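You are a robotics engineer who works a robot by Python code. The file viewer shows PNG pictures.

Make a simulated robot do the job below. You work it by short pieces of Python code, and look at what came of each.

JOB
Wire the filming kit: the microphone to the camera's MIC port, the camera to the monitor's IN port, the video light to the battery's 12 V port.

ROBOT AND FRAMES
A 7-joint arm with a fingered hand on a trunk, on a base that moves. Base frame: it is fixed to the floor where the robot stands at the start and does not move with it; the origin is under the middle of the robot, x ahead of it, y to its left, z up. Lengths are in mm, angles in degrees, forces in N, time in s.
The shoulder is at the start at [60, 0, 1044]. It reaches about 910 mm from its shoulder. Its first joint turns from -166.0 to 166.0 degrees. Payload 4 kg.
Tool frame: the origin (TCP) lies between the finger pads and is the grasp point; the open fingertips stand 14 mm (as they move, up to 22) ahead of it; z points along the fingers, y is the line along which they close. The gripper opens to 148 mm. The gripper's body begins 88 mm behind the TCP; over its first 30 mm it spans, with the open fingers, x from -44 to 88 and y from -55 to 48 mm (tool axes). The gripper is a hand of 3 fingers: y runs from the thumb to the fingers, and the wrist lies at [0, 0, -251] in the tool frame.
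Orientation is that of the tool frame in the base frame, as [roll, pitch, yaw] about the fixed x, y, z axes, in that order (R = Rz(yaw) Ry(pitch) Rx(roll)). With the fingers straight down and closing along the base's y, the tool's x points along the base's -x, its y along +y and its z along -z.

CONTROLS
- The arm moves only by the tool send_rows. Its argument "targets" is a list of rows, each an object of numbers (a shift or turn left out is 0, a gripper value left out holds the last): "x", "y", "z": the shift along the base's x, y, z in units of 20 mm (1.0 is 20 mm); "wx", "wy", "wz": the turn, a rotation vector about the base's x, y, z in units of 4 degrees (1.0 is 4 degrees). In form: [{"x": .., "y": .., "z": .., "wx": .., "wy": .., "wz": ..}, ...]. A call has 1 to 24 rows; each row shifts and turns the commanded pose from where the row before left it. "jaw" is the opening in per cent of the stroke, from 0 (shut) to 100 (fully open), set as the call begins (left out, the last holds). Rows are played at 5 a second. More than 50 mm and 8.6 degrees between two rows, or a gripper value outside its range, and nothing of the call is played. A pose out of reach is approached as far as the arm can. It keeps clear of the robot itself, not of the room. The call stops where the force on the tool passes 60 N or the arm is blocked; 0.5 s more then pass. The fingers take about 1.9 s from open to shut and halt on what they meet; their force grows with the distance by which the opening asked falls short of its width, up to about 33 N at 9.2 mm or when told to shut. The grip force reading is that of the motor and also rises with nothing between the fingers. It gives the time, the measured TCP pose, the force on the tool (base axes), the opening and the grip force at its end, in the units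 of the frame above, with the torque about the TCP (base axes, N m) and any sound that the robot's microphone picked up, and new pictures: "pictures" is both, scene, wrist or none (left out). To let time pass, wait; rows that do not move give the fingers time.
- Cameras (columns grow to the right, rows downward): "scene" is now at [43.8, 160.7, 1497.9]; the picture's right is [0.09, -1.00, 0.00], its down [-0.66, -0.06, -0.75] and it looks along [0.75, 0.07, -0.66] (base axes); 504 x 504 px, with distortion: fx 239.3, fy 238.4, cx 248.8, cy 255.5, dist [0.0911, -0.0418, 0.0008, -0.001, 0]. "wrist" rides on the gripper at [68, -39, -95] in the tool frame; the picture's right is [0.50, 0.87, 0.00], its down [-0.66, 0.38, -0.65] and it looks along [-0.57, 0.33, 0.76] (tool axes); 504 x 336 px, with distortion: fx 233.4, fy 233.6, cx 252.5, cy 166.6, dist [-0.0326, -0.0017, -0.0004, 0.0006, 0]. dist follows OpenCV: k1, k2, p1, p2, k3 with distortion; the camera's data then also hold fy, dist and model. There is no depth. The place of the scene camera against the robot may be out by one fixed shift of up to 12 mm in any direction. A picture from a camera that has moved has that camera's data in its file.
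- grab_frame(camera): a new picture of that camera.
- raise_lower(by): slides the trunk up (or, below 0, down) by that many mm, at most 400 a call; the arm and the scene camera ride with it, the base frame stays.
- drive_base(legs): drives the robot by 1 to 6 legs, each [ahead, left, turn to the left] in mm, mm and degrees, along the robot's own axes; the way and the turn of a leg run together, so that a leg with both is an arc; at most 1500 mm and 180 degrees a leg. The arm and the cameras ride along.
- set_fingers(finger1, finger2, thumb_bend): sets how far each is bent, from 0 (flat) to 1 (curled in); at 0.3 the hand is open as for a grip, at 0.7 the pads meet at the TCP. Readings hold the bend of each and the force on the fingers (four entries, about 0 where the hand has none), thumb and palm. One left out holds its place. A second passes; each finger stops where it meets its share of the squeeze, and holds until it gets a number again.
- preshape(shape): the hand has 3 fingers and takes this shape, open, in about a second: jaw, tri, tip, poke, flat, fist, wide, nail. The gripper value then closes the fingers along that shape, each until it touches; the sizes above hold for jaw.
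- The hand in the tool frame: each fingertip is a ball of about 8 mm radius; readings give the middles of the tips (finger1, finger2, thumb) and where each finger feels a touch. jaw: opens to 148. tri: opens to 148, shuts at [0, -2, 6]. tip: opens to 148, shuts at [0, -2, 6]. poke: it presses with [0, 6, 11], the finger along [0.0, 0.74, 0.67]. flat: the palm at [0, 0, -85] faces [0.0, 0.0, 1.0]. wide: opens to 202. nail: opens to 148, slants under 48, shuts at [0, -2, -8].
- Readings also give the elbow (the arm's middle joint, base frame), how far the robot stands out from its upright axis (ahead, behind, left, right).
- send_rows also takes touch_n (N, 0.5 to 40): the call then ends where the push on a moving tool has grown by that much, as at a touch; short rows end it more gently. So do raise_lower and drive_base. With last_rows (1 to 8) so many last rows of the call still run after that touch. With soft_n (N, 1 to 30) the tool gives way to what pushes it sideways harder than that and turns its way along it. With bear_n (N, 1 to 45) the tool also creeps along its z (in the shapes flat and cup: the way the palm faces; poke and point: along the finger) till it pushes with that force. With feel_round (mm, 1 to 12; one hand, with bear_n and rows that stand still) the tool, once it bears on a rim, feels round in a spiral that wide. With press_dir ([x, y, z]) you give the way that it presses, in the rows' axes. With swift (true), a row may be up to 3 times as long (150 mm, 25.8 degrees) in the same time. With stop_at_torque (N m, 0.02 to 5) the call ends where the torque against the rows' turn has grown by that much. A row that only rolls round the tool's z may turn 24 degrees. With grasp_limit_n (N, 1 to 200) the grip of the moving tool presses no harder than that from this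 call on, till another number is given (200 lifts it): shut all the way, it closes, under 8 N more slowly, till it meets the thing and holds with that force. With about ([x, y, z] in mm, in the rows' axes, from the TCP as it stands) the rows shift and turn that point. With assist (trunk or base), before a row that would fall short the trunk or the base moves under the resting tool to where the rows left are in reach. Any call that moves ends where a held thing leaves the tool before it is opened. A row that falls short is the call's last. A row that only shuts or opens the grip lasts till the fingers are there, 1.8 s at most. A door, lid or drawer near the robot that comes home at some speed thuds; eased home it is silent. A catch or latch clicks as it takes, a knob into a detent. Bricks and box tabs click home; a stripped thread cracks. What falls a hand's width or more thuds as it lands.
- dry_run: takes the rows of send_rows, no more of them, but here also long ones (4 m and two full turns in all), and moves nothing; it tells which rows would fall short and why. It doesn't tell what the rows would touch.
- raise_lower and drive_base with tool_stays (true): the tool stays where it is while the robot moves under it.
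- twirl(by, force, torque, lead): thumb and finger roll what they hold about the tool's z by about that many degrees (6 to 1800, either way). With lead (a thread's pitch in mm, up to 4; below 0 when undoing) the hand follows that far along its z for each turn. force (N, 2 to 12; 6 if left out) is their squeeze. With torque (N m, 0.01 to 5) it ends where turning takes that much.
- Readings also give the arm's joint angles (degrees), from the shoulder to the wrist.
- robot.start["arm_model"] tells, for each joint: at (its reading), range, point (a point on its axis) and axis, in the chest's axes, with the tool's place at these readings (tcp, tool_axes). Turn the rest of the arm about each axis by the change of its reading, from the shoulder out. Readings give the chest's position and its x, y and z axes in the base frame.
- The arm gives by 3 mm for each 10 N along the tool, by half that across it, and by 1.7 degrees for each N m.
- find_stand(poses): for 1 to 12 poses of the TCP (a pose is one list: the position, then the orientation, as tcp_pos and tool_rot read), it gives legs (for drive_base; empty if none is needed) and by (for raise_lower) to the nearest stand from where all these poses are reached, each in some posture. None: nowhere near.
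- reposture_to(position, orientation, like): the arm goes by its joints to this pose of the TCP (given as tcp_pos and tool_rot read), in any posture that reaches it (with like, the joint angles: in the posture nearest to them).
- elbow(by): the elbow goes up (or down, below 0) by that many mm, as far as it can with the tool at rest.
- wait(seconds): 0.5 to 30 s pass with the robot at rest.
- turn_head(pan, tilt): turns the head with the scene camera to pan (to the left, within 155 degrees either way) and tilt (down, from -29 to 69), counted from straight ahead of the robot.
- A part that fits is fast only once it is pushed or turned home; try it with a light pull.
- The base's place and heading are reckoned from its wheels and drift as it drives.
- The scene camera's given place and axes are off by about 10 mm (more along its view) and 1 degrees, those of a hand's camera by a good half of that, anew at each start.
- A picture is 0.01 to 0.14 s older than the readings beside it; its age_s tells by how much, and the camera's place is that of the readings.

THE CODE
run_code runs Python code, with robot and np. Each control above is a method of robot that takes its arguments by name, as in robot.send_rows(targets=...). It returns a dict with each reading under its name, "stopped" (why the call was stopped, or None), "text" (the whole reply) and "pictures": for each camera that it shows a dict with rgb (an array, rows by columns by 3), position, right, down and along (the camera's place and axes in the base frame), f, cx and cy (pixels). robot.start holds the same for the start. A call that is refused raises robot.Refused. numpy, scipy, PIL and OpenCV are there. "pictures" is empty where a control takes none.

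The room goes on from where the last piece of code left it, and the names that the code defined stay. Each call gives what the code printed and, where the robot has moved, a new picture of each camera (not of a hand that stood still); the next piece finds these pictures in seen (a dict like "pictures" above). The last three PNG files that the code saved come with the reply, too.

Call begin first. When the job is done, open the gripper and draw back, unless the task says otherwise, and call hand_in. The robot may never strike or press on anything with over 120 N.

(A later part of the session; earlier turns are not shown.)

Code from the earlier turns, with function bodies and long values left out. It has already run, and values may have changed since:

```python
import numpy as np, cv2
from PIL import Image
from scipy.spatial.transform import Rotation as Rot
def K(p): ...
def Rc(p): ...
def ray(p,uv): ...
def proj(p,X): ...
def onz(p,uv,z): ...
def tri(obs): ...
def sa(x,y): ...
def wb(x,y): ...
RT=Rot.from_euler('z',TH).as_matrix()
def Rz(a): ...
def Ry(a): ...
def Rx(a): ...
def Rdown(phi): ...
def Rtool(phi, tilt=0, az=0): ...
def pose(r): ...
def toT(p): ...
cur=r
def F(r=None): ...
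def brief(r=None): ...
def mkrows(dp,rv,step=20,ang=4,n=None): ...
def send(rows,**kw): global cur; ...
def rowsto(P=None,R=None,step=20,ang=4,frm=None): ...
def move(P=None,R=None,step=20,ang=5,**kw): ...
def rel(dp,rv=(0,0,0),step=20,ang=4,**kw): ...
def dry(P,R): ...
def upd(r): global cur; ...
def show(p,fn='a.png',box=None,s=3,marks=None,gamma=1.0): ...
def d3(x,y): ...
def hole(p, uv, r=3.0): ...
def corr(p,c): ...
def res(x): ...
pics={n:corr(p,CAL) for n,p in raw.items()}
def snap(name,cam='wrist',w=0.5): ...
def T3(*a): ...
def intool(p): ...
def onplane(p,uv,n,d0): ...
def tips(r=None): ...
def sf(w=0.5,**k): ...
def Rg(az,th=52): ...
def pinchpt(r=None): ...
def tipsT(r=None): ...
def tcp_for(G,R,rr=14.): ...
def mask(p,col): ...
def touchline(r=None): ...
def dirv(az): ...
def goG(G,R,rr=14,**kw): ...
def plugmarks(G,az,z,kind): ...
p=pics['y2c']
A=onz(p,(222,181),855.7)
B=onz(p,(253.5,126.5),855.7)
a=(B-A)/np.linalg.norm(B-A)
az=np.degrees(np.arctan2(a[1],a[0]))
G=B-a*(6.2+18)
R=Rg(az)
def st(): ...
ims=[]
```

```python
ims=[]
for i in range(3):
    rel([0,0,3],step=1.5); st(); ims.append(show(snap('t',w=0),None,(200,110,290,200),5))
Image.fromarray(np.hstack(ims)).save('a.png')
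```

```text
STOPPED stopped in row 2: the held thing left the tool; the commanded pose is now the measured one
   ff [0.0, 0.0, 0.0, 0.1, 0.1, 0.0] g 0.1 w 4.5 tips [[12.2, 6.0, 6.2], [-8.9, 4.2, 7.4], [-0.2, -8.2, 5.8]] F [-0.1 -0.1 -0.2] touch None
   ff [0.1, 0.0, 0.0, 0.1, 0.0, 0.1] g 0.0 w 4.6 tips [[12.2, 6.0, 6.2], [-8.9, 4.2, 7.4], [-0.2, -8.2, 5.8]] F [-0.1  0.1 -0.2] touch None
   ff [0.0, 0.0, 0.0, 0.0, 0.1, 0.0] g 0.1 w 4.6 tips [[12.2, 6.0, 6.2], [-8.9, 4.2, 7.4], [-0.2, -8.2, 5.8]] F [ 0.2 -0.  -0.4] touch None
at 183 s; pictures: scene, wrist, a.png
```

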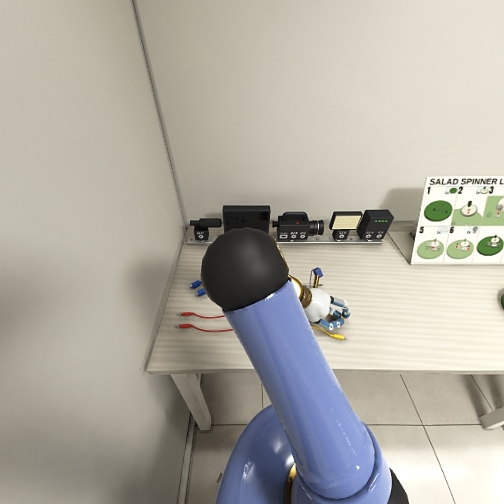

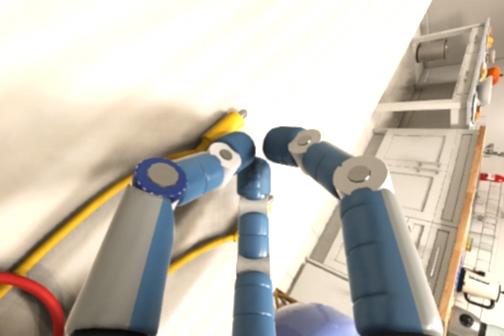

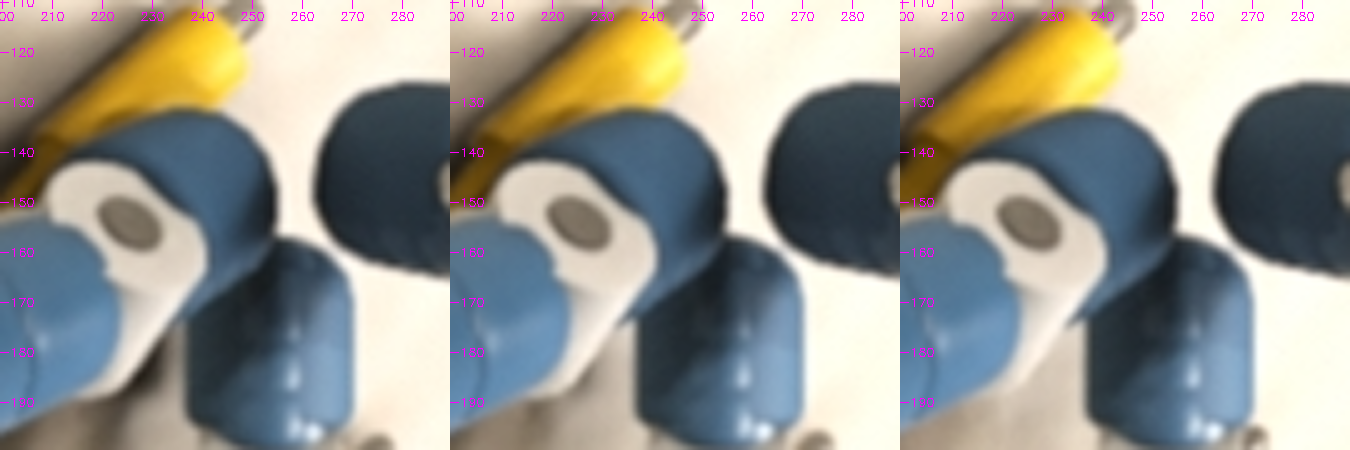

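```python
rel([0,0,80],step=15)
upd(robot.preshape(shape='jaw'))
def repost(P,R,like=None):
    k={} if like is None else {'like':[float(x) for x in like]}
    upd(robot.reposture_to(position=(RT@np.array(P,float)).tolist(),orientation=Rot.from_matrix(RT@R).as_euler('xyz',degrees=True).tolist(),**k)); brief()
rel([0,0,60],step=20); brief()
repost([550,-110,1040],Rtool(120,0),like=[16,15,0,105,0,60,-40])
move([545,-110,925],Rtool(150,-12)); brief()
show(snap('y3'),'a.png');
```

```text
t186 stop: None P [ 551.2 -113.1 1023. ] z [0.04, -0.79, -0.62] F [ 0.5 -0.4 -0.5] w 147.3 g 0.0 ff [0.0, 0.0, 0.1, 0.0, 0.0, 0.0] J [-53, 16, -45, 120, 134, -64, 2] 
t190 stop: None P [ 549.4 -111.  1040.5] z [-0.0, 0.0, -1.0] F [ 0.1 -0.3  0.8] w 146.5 g 0.1 ff [0.0, 0.1, 0.0, 0.0, 0.0, 0.0] J [24, 6, 7, 105, -1, 69, -46] 
t192 stop: None P [ 546.6 -109.3  924.9] z [-0.2, -0.0, -0.98] F [-0.3 -0.1 -0.3] w 146.5 g 0.0 ff [0.0, 0.0, 0.0, 0.1, 0.0, 0.0] J [23, 22, 10, 108, -7, 63, -69]
at 192 s; pictures: scene, wrist, a.png
```

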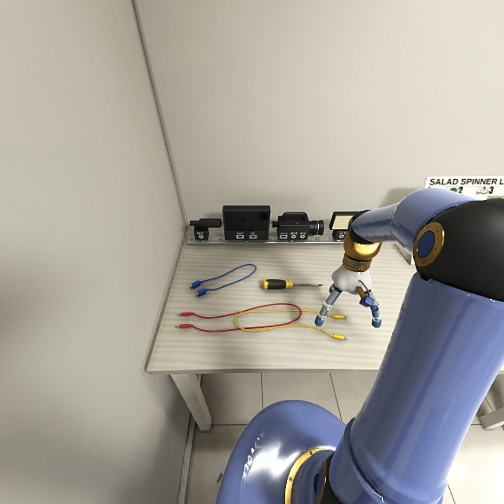

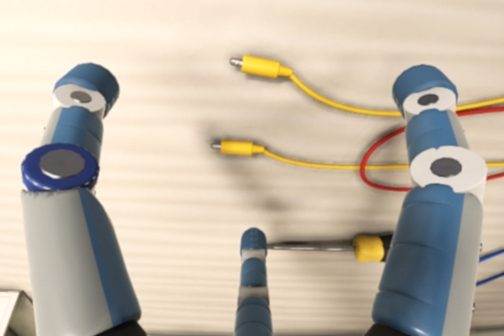

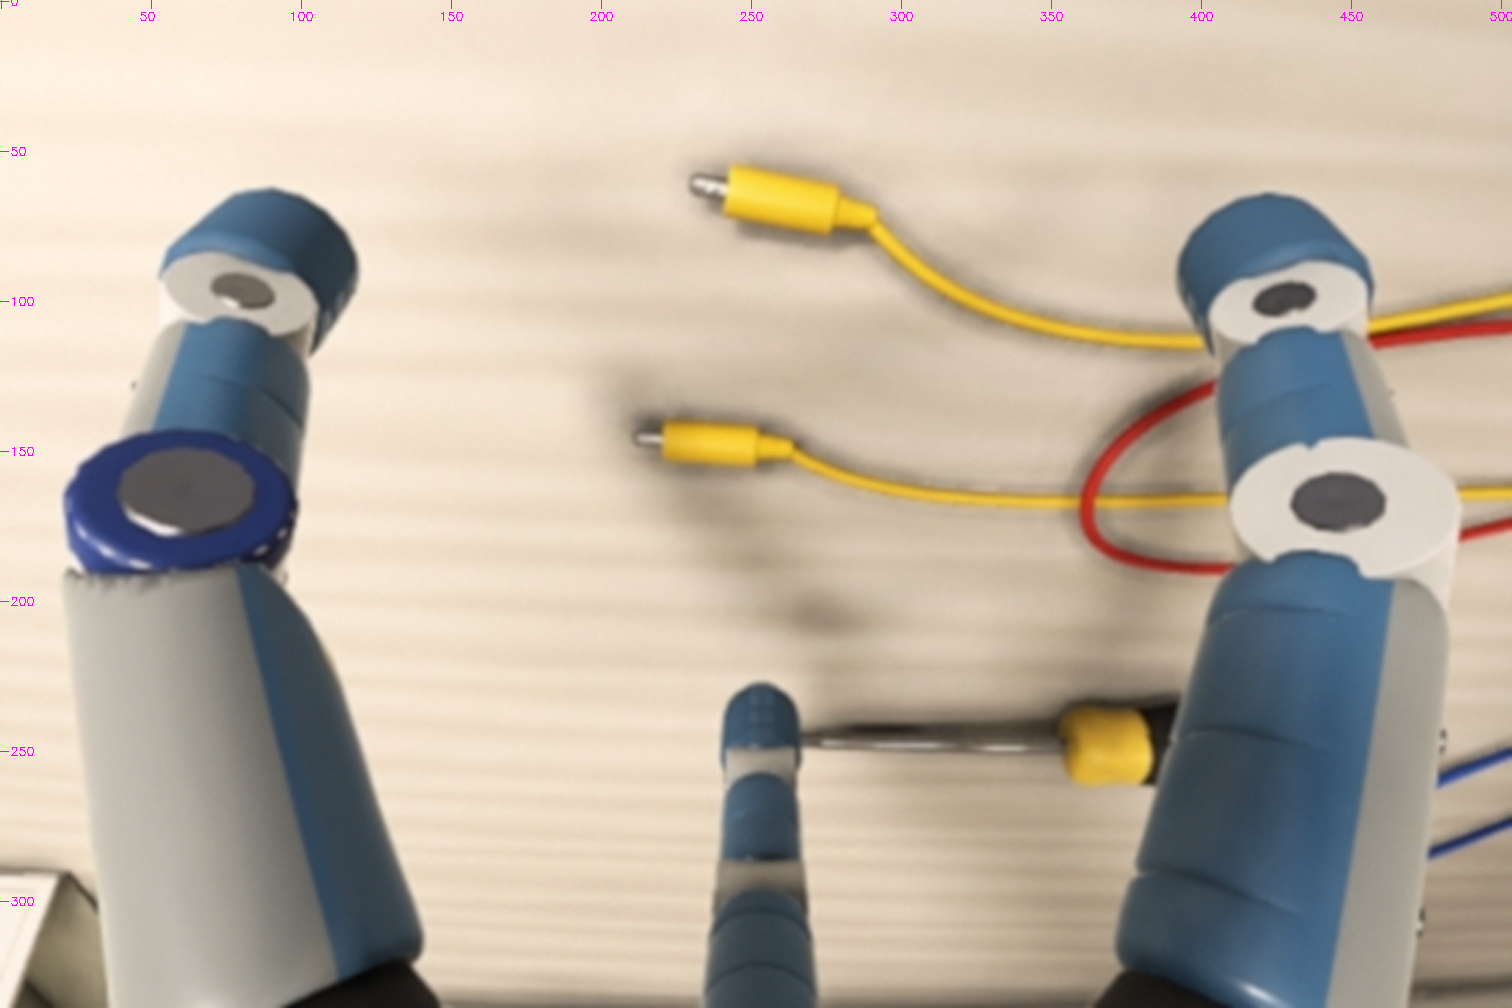

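```python
def plugfrom(p,front,back,z,sc=d3):
    Fr=onz(p,sc(*front),z); B=onz(p,sc(*back),z); a=(Fr-B); L=np.linalg.norm(a); az=np.degrees(np.arctan2(a[1],a[0])); C=(Fr+B)/2
    print('centre',C,'az %.1f len %.1f'%(az,L)); return C,az
C2,az2=plugfrom(pics['y3'],(664,440),(756,446),855.7)
C1,az1=plugfrom(pics['y3'],(728,190),(835,209),855.7)
upd(robot.preshape(shape='nail')); send([{}]*2,jaw=16)
R=Rtool(az2+180,0)
G=C2-2*dirv(az2); P=G-R@np.array([0,-5,0]); P[2]=880
move(P,R,step=12,ang=6); brief(); move(P+[0,0,-16],R,step=8); brief(); st()
p=snap('t'); show(p,'a.png',(170,90,350,240),7,marks=proj(p,plugmarks(C2+13*dirv(az2),az2,855.7,'y')));
```

```text
centre [ 568.3 -125.   855.7] az -93.5 len 25.8
centre [ 505.  -106.5  855.7] az -98.9 len 25.7
t199 stop: None P [ 571.4 -124.9  878.1] z [-0.0, 0.0, -1.0] F [-0.2  0.8 -0.6] w 24.1 g 0.0 ff [0.0, 0.0, 0.1, 0.0, 0.0, 0.0] J [16, 23, -2, 114, 1, 43, -16] 
t200 stop: None P [ 573.6 -121.3  865.9] z [-0.0, 0.0, -1.0] F [ 0.  -0.4  0.1] w 24.1 g 0.1 ff [0.0, 0.0, 0.0, 0.0, 0.0, 0.1] J [15, 24, -2, 114, 1, 41, -15] 
   ff [0.0, 0.0, 0.0, 0.0, 0.0, 0.1] g 0.1 w 24.1 tips [[16.0, 9.8, -7.8], [-17.0, 9.7, -8.1], [0.2, -20.1, -8.1]] F [ 0.  -0.4  0.1] touch None
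at 200 s; pictures: scene, wrist, a.png
```

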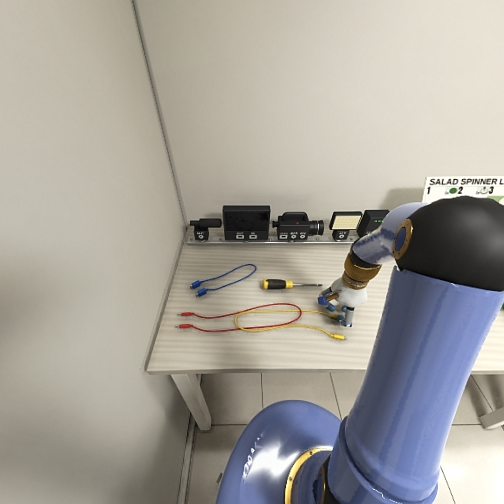

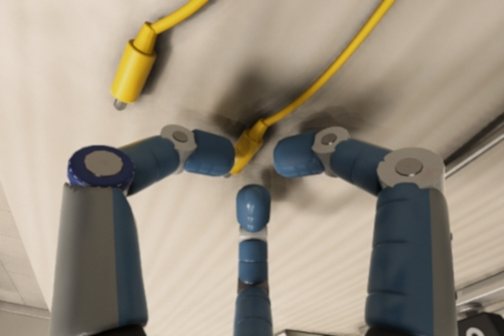

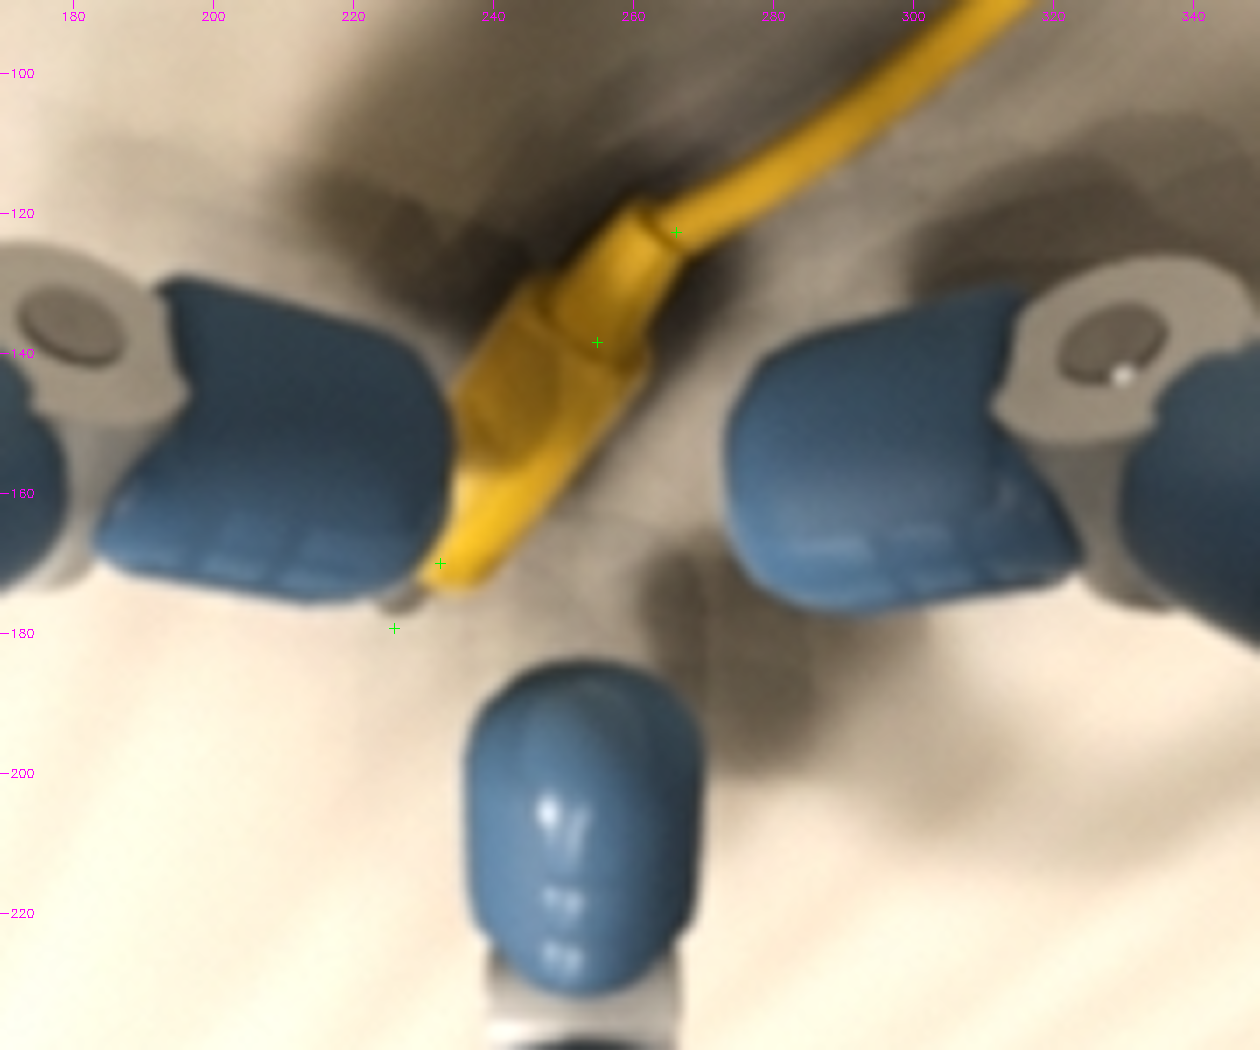

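```python
for i in range(4):
    upd(robot.wait(seconds=.5)); print(pose(cur)[0],cur['tool_rot'],cur['joint angles'])
rel([0,0,-18],step=1.5,touch_n=2); brief(); st()
send([{}]*3,bear_n=3); brief(); st()
ims=[show(snap('t',w=0),None,(190,100,320,220),5)]
send([{}]*6,jaw=0,grasp_limit_n=5,bear_n=3); brief(); st()
ims.append(show(snap('t',w=0),None,(190,100,320,220),5))
rel([0,0,16],step=4); brief(); st()
ims.append(show(snap('t',w=0),None,(190,100,320,220),5))
Image.fromarray(np.hstack(ims)).save('a.png')
```

```text
[ 573.6 -121.6  865.8] [-179.9, 0.0, 98.5] [15.4, 24.4, -2.2, 114.5, 1.4, 41.2, -14.9]
[ 573.6 -121.6  865.8] [-179.9, 0.0, 98.5] [15.4, 24.4, -2.2, 114.5, 1.4, 41.2, -14.9]
[ 573.6 -121.6  865.8] [-179.9, 0.0, 98.5] [15.4, 24.4, -2.2, 114.5, 1.4, 41.2, -14.9]
[ 573.6 -121.6  865.8] [-179.9, 0.0, 98.5] [15.4, 24.4, -2.2, 114.5, 1.4, 41.2, -14.9]
STOPPED stopped in row 12: the force on the tool changed by as much as was asked; the commanded pose now lies on the row's line, as far along as the tool got
t205 stop: stopped in row 12: the force on the tool changed by as much as was asked; the commanded pose now lies on the row's line, as far along as the tool got P [ 575.4 -122.6  850.3] z [-0.0, 0.0, -1.0] F [0.7 0.3 0.5] w 24.2 g 0.0 ff [0.1, 0.7, 0.0, 0.0, 0.2, 0.0] J [15, 26, -2, 115, 2, 39, -15] 
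   ff [0.1, 0.7, 0.0, 0.0, 0.2, 0.0] g 0.0 w 24.2 tips [[16.0, 9.8, -7.8], [-17.0, 9.7, -8.1], [0.2, -20.1, -8.1]] F [0.7 0.3 0.5] touch [None, [-14.8, 9.8, -0.2], None]
t206 stop: None P [ 575.4 -122.7  850.1] z [-0.0, 0.0, -1.0] F [-0.2 -0.4  2.5] w 24.3 g 0.0 ff [0.4, 2.5, 0.0, 0.0, 1.4, 0.0] J [15, 26, -2, 115, 2, 39, -15] 
   ff [0.4, 2.5, 0.0, 0.0, 1.4, 0.0] g 0.0 w 24.3 tips [[16.0, 9.8, -7.8], [-17.0, 9.7, -8.1], [0.2, -20.1, -8.1]] F [-0.2 -0.4  2.5] touch [None, [-14.8, 7.9, -1.3], [-0.3, -19.5, -0.6]]
t208 stop: None P [ 575.4 -120.4  849.9] z [-0.0, 0.0, -1.0] F [-0.2 -0.   2.6] w 16.5 g 4.8 ff [3.2, 2.0, 0.0, 0.0, 6.2, 0.1] J [15, 26, -2, 115, 2, 39, -15] 
   ff [3.2, 2.0, 0.0, 0.0, 6.2, 0.1] g 4.8 w 16.5 tips [[13.2, 8.3, -9.6], [-11.6, 6.5, -8.9], [-0.2, -16.4, -8.5]] F [-0.2 -0.   2.6] touch [[9.8, 2.4, -8.5], [-12.2, 0.9, -7.9], [0.1, -11.6, -5.2]]
t209 stop: None P [ 574.9 -123.1  864.6] z [-0.0, 0.0, -1.0] F [-0.1 -0.7  0. ] w 15.8 g 3.8 ff [2.6, 1.3, 0.0, 0.0, 3.6, 0.0] J [15, 25, -2, 114, 1, 41, -15] 
   ff [2.6, 1.3, 0.0, 0.0, 3.6, 0.0] g 3.8 w 15.8 tips [[13.2, 6.9, -9.9], [-13.6, 6.8, -8.7], [-0.7, -15.8, -8.4]] F [-0.1 -0.7  0. ] touch [[10.1, 2.0, -8.0], [-12.3, 1.5, -7.3], [-0.7, -9.5, -7.1]]
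at 209 s; pictures: scene, wrist, a.png
```

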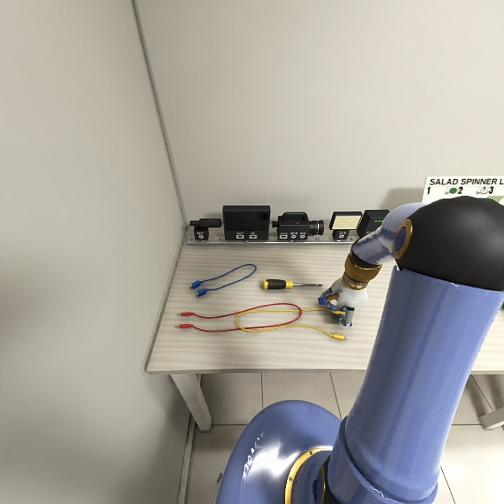

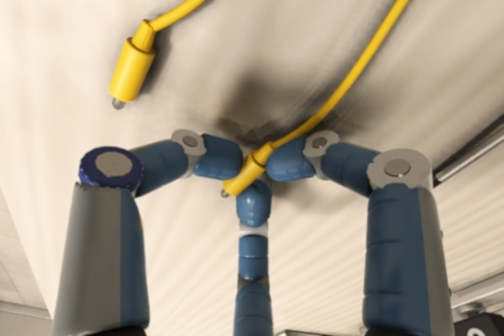

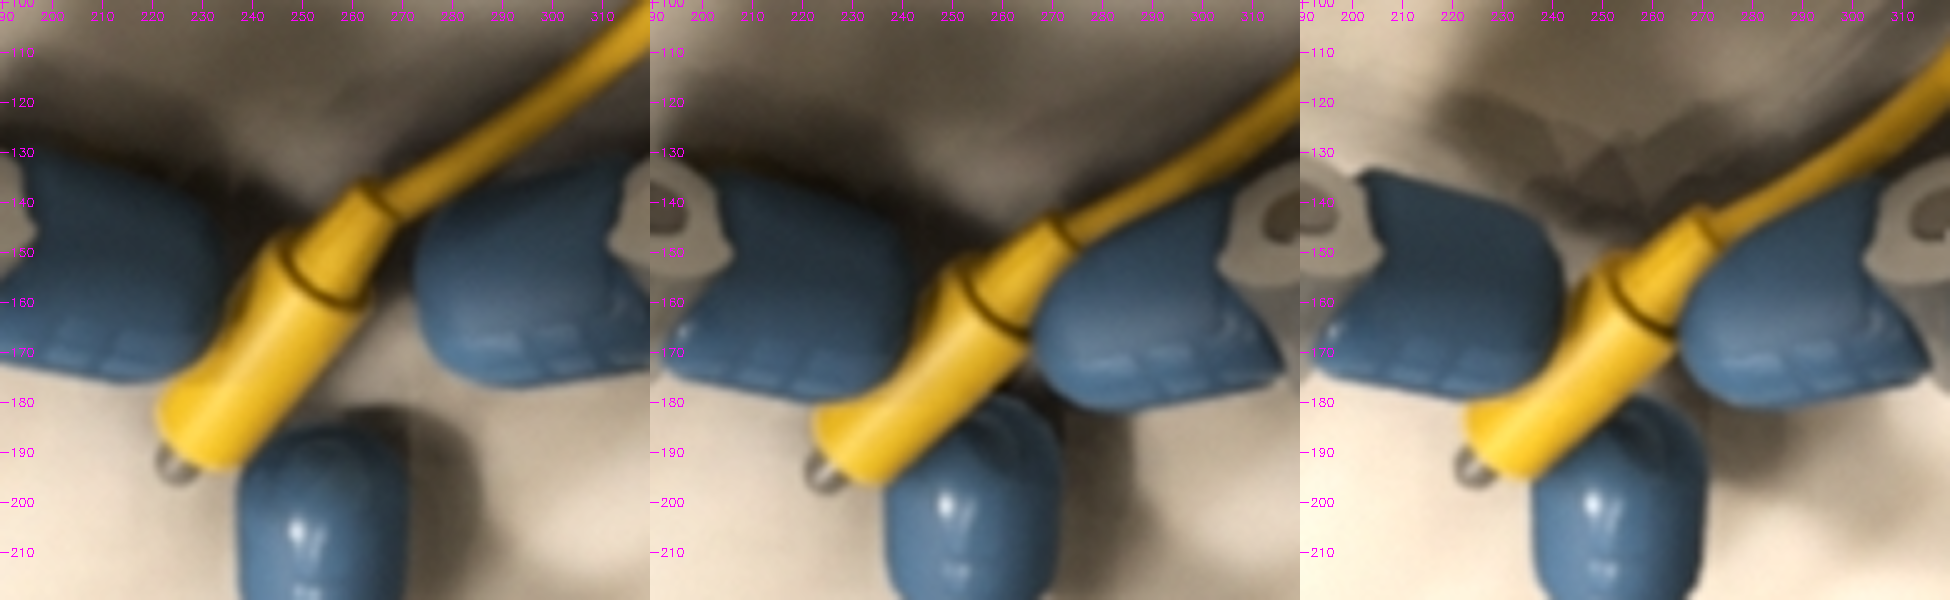

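```python
rel([0,0,10],step=5,grasp_limit_n=8,jaw=0); st()
rel([20,-120,0],step=10); brief(); st()
a=show(snap('t','scene'),None,(150,220,420,380),4)
rel([30,-130,0],step=10); brief(); st()
b=show(snap('t','scene'),None,(150,220,420,380),4)
Image.fromarray(np.vstack([a,b])).save('a.png')
```

```text
ff [3.4, 2.6, 0.0, 0.0, 5.1, 0.0] g 5.4 w 15.7 tips [[13.2, 6.9, -9.9], [-11.6, 6.3, -9.1], [-0.6, -15.7, -8.3]] F [0.1 0.6 0.5] touch [[10.2, 1.8, -8.0], [-11.5, 0.8, -8.0], [-1.1, -9.9, -8.0]]
t213 stop: None P [ 594.1 -241.5  874. ] z [-0.0, 0.0, -1.0] F [ 0.3 -0.1 -0.6] w 15.7 g 6.0 ff [3.3, 2.5, 0.0, 0.0, 5.1, 0.0] J [28, 32, -4, 98, 3, 49, -29] 
   ff [3.3, 2.5, 0.0, 0.0, 5.1, 0.0] g 6.0 w 15.7 tips [[13.2, 6.9, -9.9], [-11.6, 6.3, -9.1], [-0.6, -15.7, -8.3]] F [ 0.3 -0.1 -0.6] touch [[9.4, 1.5, -7.2], [-11.8, -0.4, -8.3], [-0.4, -9.6, -7.5]]
t217 stop: None P [ 623.3 -370.7  873.9] z [-0.0, 0.0, -1.0] F [-0.3 -0.3  0. ] w 15.2 g 5.7 ff [3.8, 2.4, 0.0, 0.0, 5.3, 0.0] J [38, 48, -4, 69, 3, 63, -38] 
   ff [3.8, 2.4, 0.0, 0.0, 5.3, 0.0] g 5.7 w 15.2 tips [[13.2, 6.9, -9.9], [-12.9, 7.1, -8.4], [0.5, -14.5, -8.3]] F [-0.3 -0.3  0. ] touch [[10.0, 2.1, -8.5], [-12.1, 1.6, -7.6], [-1.2, -10.0, -8.2]]
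at 217 s; pictures: scene, wrist, a.png
```

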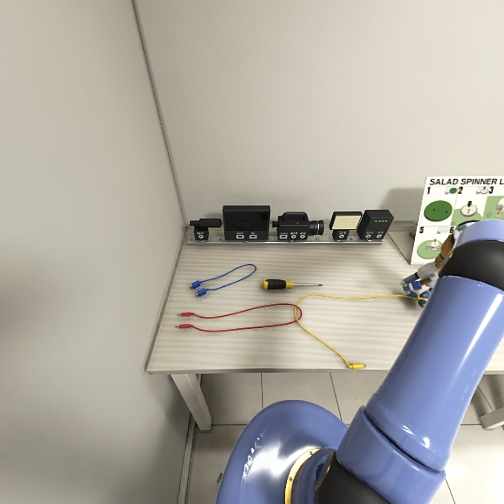

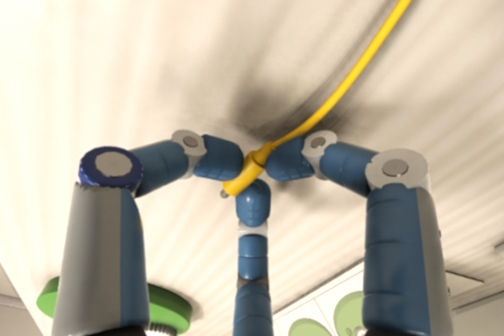

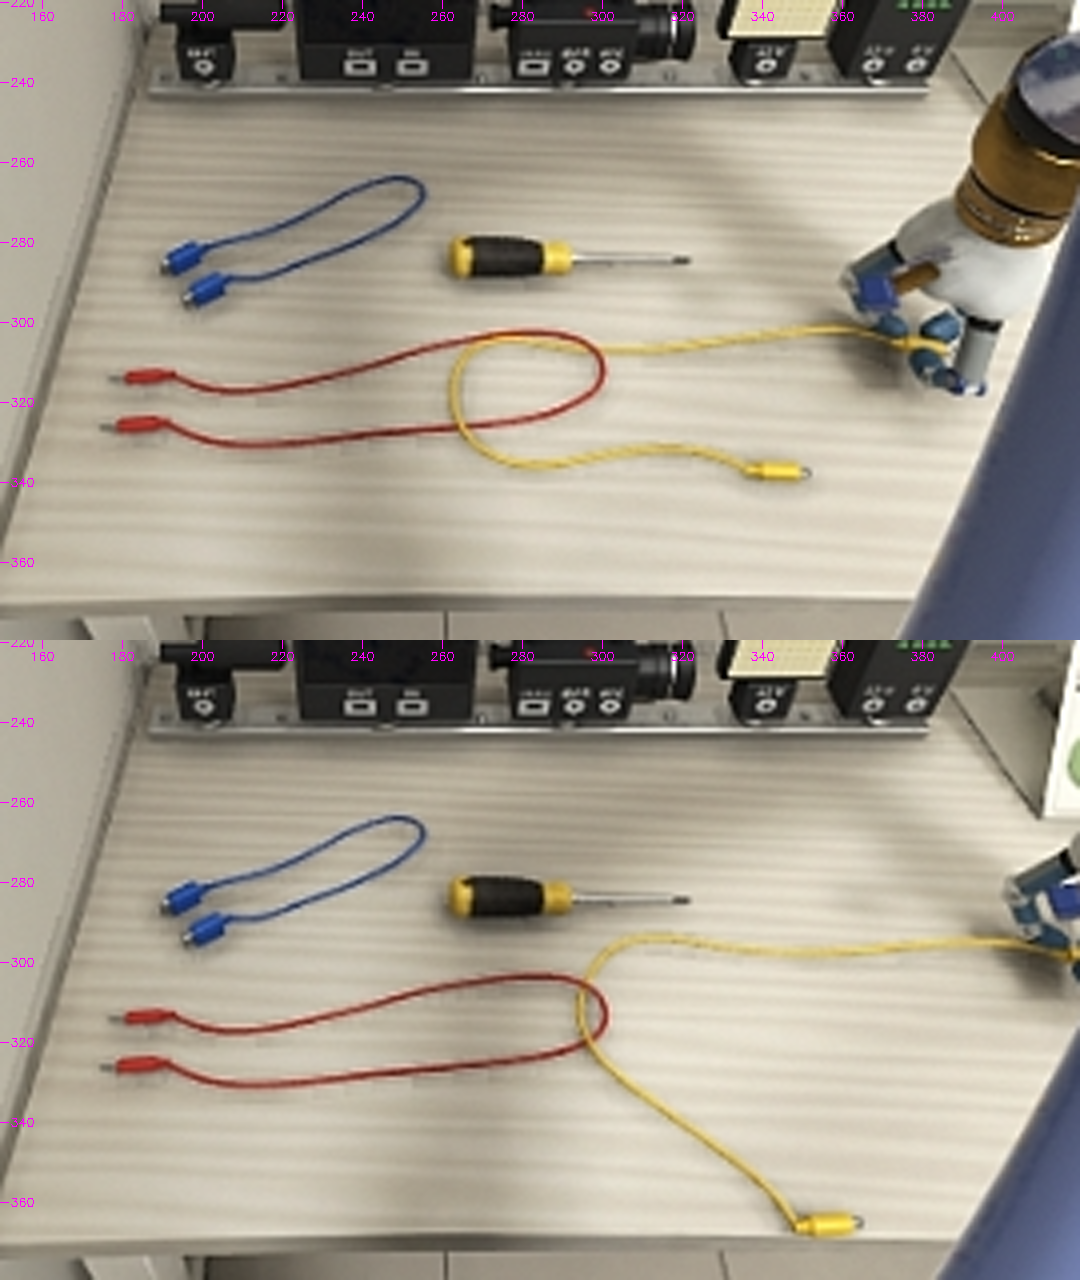

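```python
upd(robot.wait(seconds=2))
p=snap('sc1','scene')
for k,uv in {'y1':(356,365.5),'edge':(356,370.5),'bend':(295,312),'sdtip':(322,285),'red2':(186,314),'red1':(185,326),'lid':(500,300),'sign':(412,264)}.items(): print(k,onz(p,uv,853))
show(p,'a.png',(250,230,504,400),5);
```

```text
y1 [ 405.  -120.8  853. ]
edge [ 393.1 -116.9  853. ]
bend [557.2  10.9 853. ]
sdtip [661. -93. 853.]
red2 [550.9 339.8 853. ]
red1 [511.8 335.  853. ]
lid [ 608.3 -618.6  853. ]
sign [ 758.4 -427.3  853. ]
at 220 s; pictures: scene, wrist, a.png
```

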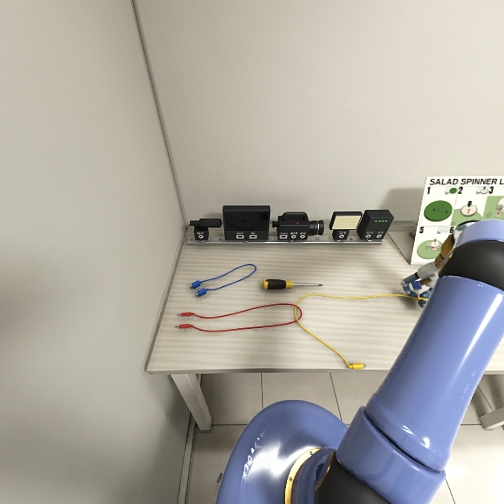

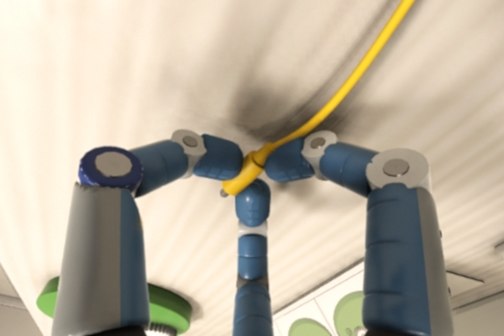

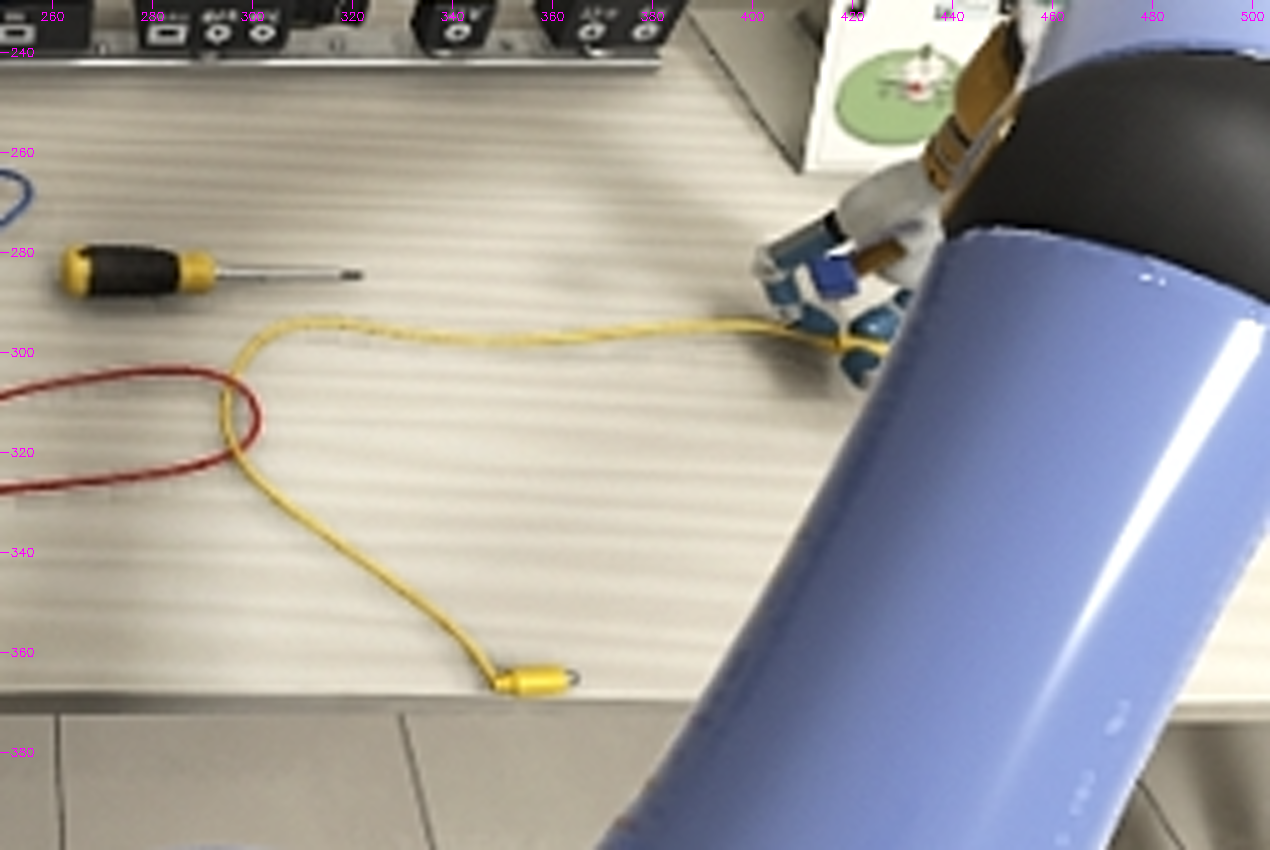

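```python
rel([0,0,-18],step=6); rel([0,0,-10],step=1.5,touch_n=1.5); brief()
send([{}]*3,jaw=17); rel([0,0,25],step=6); st()
a=show(snap('t'),None,s=2)
rel([0,0,60],step=15)
upd(robot.preshape(shape='jaw'))
move([470,-125,940],Rtool(150,-12),step=25); brief()
b=show(snap('y4'),'b.png'); Image.fromarray(a).save('a.png')
```

```text
STOPPED stopped in row 7: the force on the tool changed by as much as was asked; the commanded pose now lies on the row's line, as far along as the tool got
t223 stop: stopped in row 7: the force on the tool changed by as much as was asked; the commanded pose now lies on the row's line, as far along as the tool got P [ 623.3 -371.5  849.6] z [-0.0, 0.0, -1.0] F [ 0.3 -0.1  0.4] w 15.5 g 5.8 ff [4.1, 2.8, 0.0, 0.0, 6.4, 0.0] J [38, 50, -4, 70, 3, 60, -38] 
   ff [0.1, 0.0, 0.0, 0.0, 0.0, 0.1] g 0.0 w 25.2 tips [[18.3, 10.1, -9.3], [-18.3, 11.5, -6.9], [-0.7, -20.4, -7.6]] F [-0.6  0.   0.3] touch None
t232 stop: None P [ 469.4 -125.3  939.6] z [-0.21, 0.0, -0.98] F [ 1.  -0.3 -0.1] w 146.5 g 0.0 ff [0.1, 0.0, 0.0, 0.0, 0.0, 0.1] J [30, 10, 11, 121, -7, 61, -75]
at 232 s; pictures: scene, wrist, b.png, a.png
```

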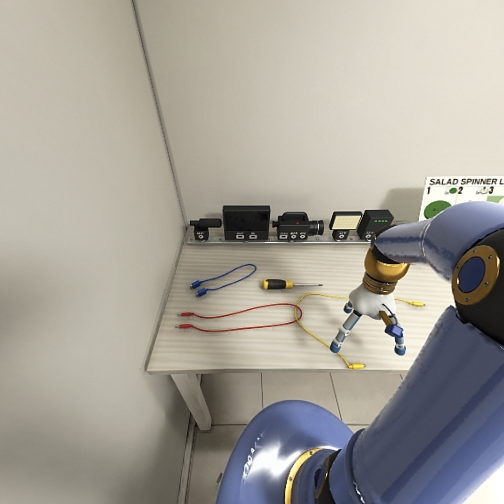

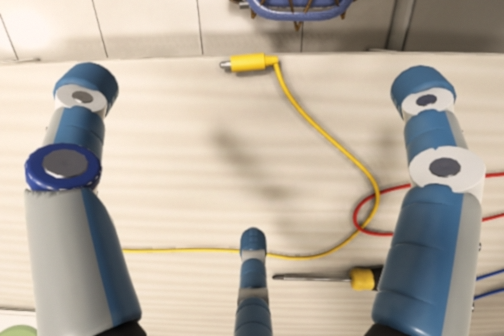

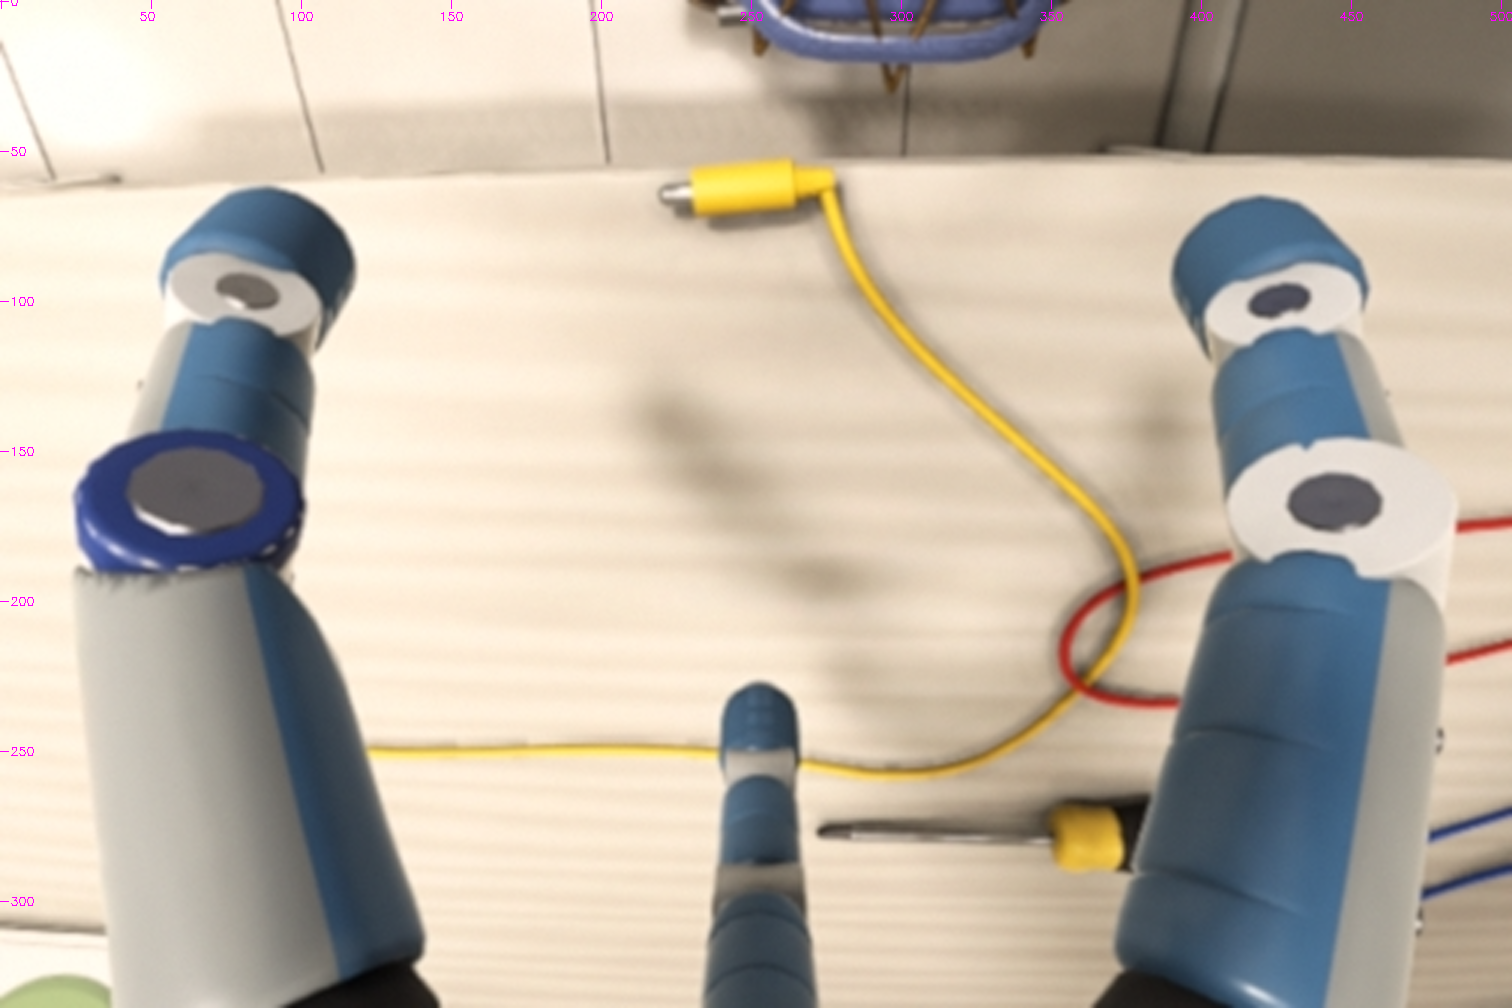

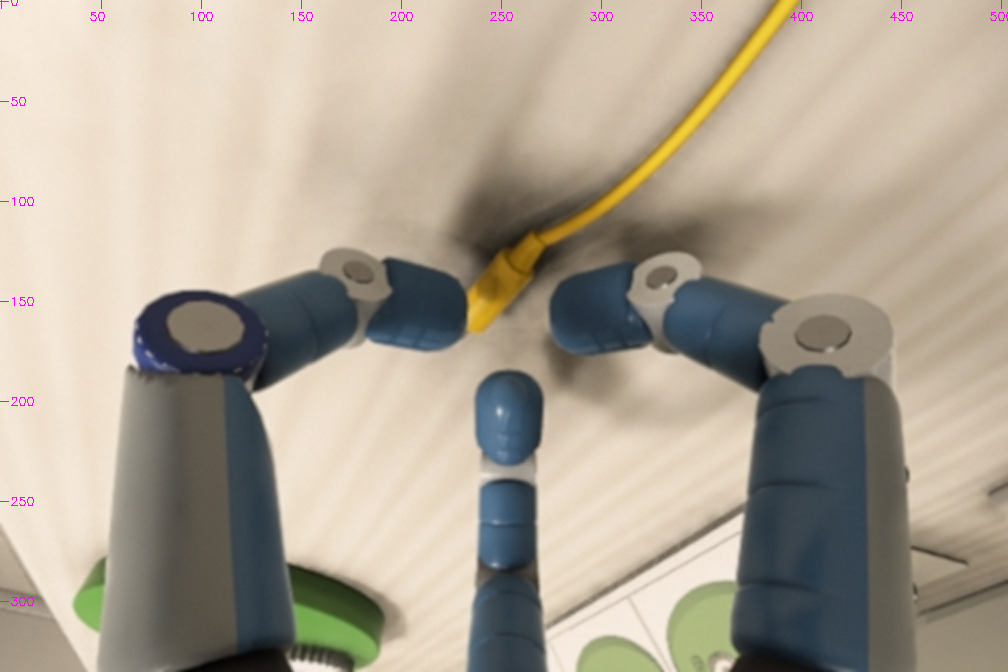

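```python
DIM={'y':dict(L=26,R=5.75,pl=9,pr=2.75,bl=10.5,b0=3.9,b1=2.8),'r':dict(L=26,R=4.75,pl=13,pr=1.75,bl=11,b0=3.8,b1=2.7),'b':dict(L=26,W=10,H=5.5,pl=10,pw=7,ph=2.25,bl=10,b0=3.8,b1=2.7)}
def parts(kind,C,a,side=None):
    d=DIM[kind]; a=np.array(a,float); a/=np.linalg.norm(a)
    s=np.cross([0,0,1.],a) if side is None else np.array(side,float); s=s-a*(s@a); s/=np.linalg.norm(s); t=np.cross(a,s)
    ring=lambda x,r:[C+a*x+r*(s*np.cos(q)+t*np.sin(q)) for q in np.linspace(0,2*np.pi,24,endpoint=False)]
    box=lambda x,w,h:[C+a*x+s*w*i+t*h*j for i,j in[(1,1),(1,-1),(-1,-1),(-1,1)]]
    h=d['L']/2
    if kind=='b': out=[box(h,d['W'],d['H'])+box(-h,d['W'],d['H']),box(h,d['pw'],d['ph'])+box(h+d['pl'],d['pw'],d['ph'])]
    else: out=[ring(h,d['R'])+ring(-h,d['R']),ring(h,d['pr'])+ring(h+d['pl']-d['pr'],d['pr'])+ring(h+d['pl']-.3*d['pr'],.7*d['pr'])+[C+a*(h+d['pl'])]]
    return out+[ring(-h,d['b0'])+ring(-h-d['bl'],d['b1'])]
def overlay(p,kind,C,a,box,s=7,side=None,fn='a.png',marks=None,gamma=1.):
    o=show(p,None,box,s,marks=marks,gamma=gamma)
    for pt in parts(kind,np.array(C,float),a,side):
        uv=(proj(p,pt)-np.array(box[:2])+.5)*s-.5
        hull=cv2.convexHull(uv.astype(np.float32))[:,0]
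        cv2.polylines(o,[np.round(hull).astype(np.int32)],True,(0,255,0),1,cv2.LINE_AA)
    if fn: Image.fromarray(o).save(fn)
    return o
C1,az1=plugfrom(pics['y4'],(693,191),(794,183),855.7)
print('edge',onz(pics['y4'],d3(660,166),850),onz(pics['y4'],d3(870,160),850))
upd(robot.preshape(shape='nail')); send([{}]*2,jaw=18)
R=Rtool(az1+180,0); P=C1-R@np.array([0,-5,0]); P[2]=885
move(P,R,step=12,ang=6); move(P+[0,0,-17],R,step=8); brief()
p=snap('t'); overlay(p,'y',C1,dirv(az1),(180,90,340,230));
```

```text
centre [ 425.4 -133.   855.7] az -85.7 len 25.6
edge [ 420.9 -154.6  850. ] [ 419.3 -100.7  850. ]
t239 stop: None P [ 431.  -132.3  867.2] z [0.0, 0.0, -1.0] F [-0.1  0.3  0.6] w 27.5 g 0.1 ff [0.1, 0.0, 0.0, 0.0, 0.0, 0.0] J [31, 8, 3, 140, 0, 32, -32]
at 239 s; pictures: scene, wrist, a.png
```

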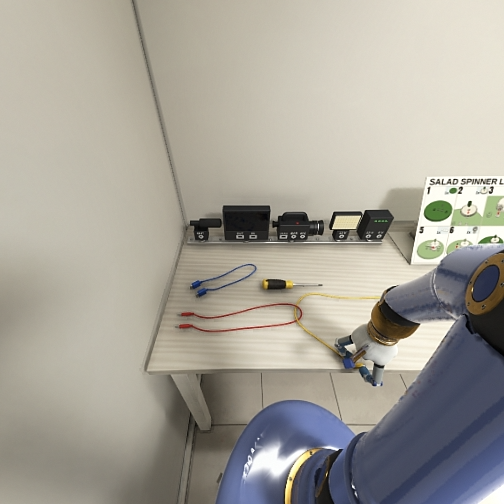

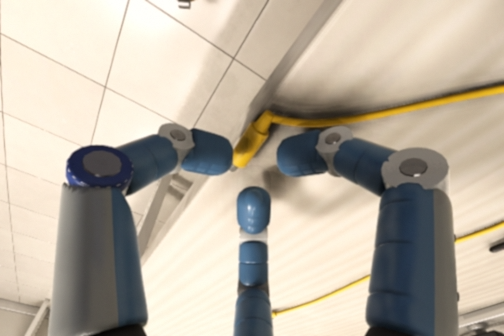

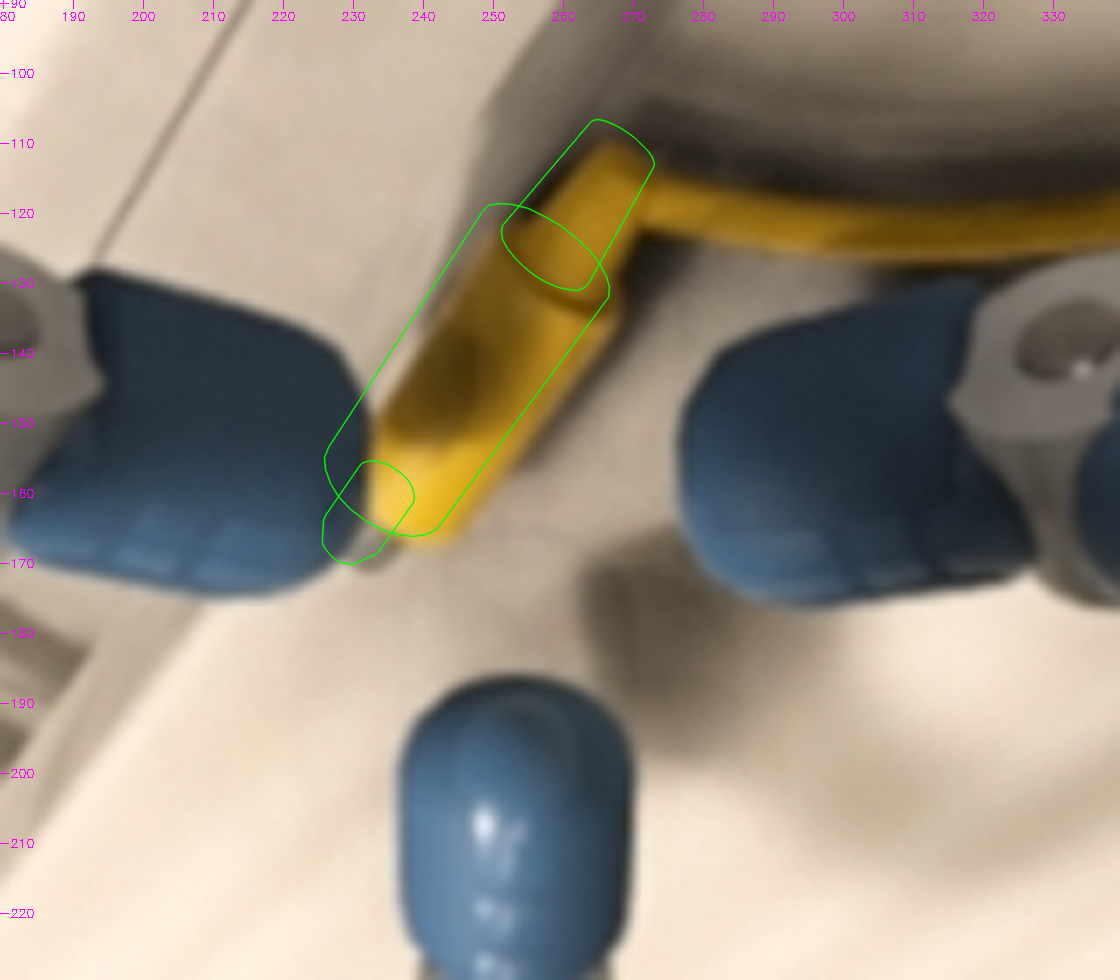

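```python
rel([2,0,-8],step=4); rel([0,0,-12],step=1.2,touch_n=1.2); brief(); st()
send([{}]*6,jaw=0,grasp_limit_n=6); brief(); st()
ims=[show(snap('t',w=0),None,(190,100,320,220),5)]
rel([0,0,4],step=2); st()
if cur['grip_force']>2:
    rel([30,0,10],step=5); st()
ims.append(show(snap('t',w=0),None,(190,100,320,220),5))
Image.fromarray(np.hstack(ims)).save('a.png')
```

```text
STOPPED stopped in row 10: the force on the tool changed by as much as was asked; the commanded pose now lies on the row's line, as far along as the tool got
t243 stop: stopped in row 10: the force on the tool changed by as much as was asked; the commanded pose now lies on the row's line, as far along as the tool got P [ 432.4 -133.6  850.4] z [0.0, 0.0, -1.0] F [0.9 0.  1. ] w 27.2 g 0.1 ff [0.1, 0.5, 0.0, 0.0, 0.0, 0.0] J [30, 11, 3, 141, 0, 28, -32] 
   ff [0.1, 0.5, 0.0, 0.0, 0.0, 0.0] g 0.1 w 27.2 tips [[18.5, 11.1, -8.3], [-18.8, 11.0, -8.1], [-0.5, -20.7, -8.3]] F [0.9 0.  1. ] touch [None, [-17.1, 7.2, 0.3], None]
t244 stop: None P [ 432.4 -133.6  850.2] z [0.0, 0.0, -1.0] F [0.  0.1 0.5] w 12.7 g 3.2 ff [2.5, 2.4, 0.0, 0.0, 4.1, 0.0] J [30, 11, 3, 141, 0, 28, -32] 
   ff [2.5, 2.4, 0.0, 0.0, 4.1, 0.0] g 3.2 w 12.7 tips [[8.2, 5.1, -8.4], [-10.6, 7.7, -9.3], [-0.7, -16.4, -7.8]] F [0.  0.1 0.5] touch [[6.6, -0.3, -7.1], [-7.2, 1.9, -7.7], [0.4, -11.3, -7.1]]
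   ff [2.4, 2.6, 0.0, 0.0, 3.8, 0.1] g 4.1 w 12.6 tips [[7.5, 5.6, -8.4], [-10.6, 7.7, -9.3], [-0.7, -16.4, -7.8]] F [0.5 0.8 0. ] touch [[6.1, -0.1, -7.0], [-7.4, 2.2, -8.1], [1.0, -11.3, -6.6]]
   ff [2.4, 2.4, 0.0, 0.0, 3.9, 0.0] g 4.3 w 12.6 tips [[7.5, 5.6, -8.4], [-10.6, 7.7, -9.3], [-0.7, -16.4, -7.8]] F [ 0.  -0.4 -0.6] touch [[5.9, 0.3, -5.4], [-7.2, 1.7, -7.5], [0.7, -10.5, -6.3]]
at 247 s; pictures: scene, wrist, a.png
```

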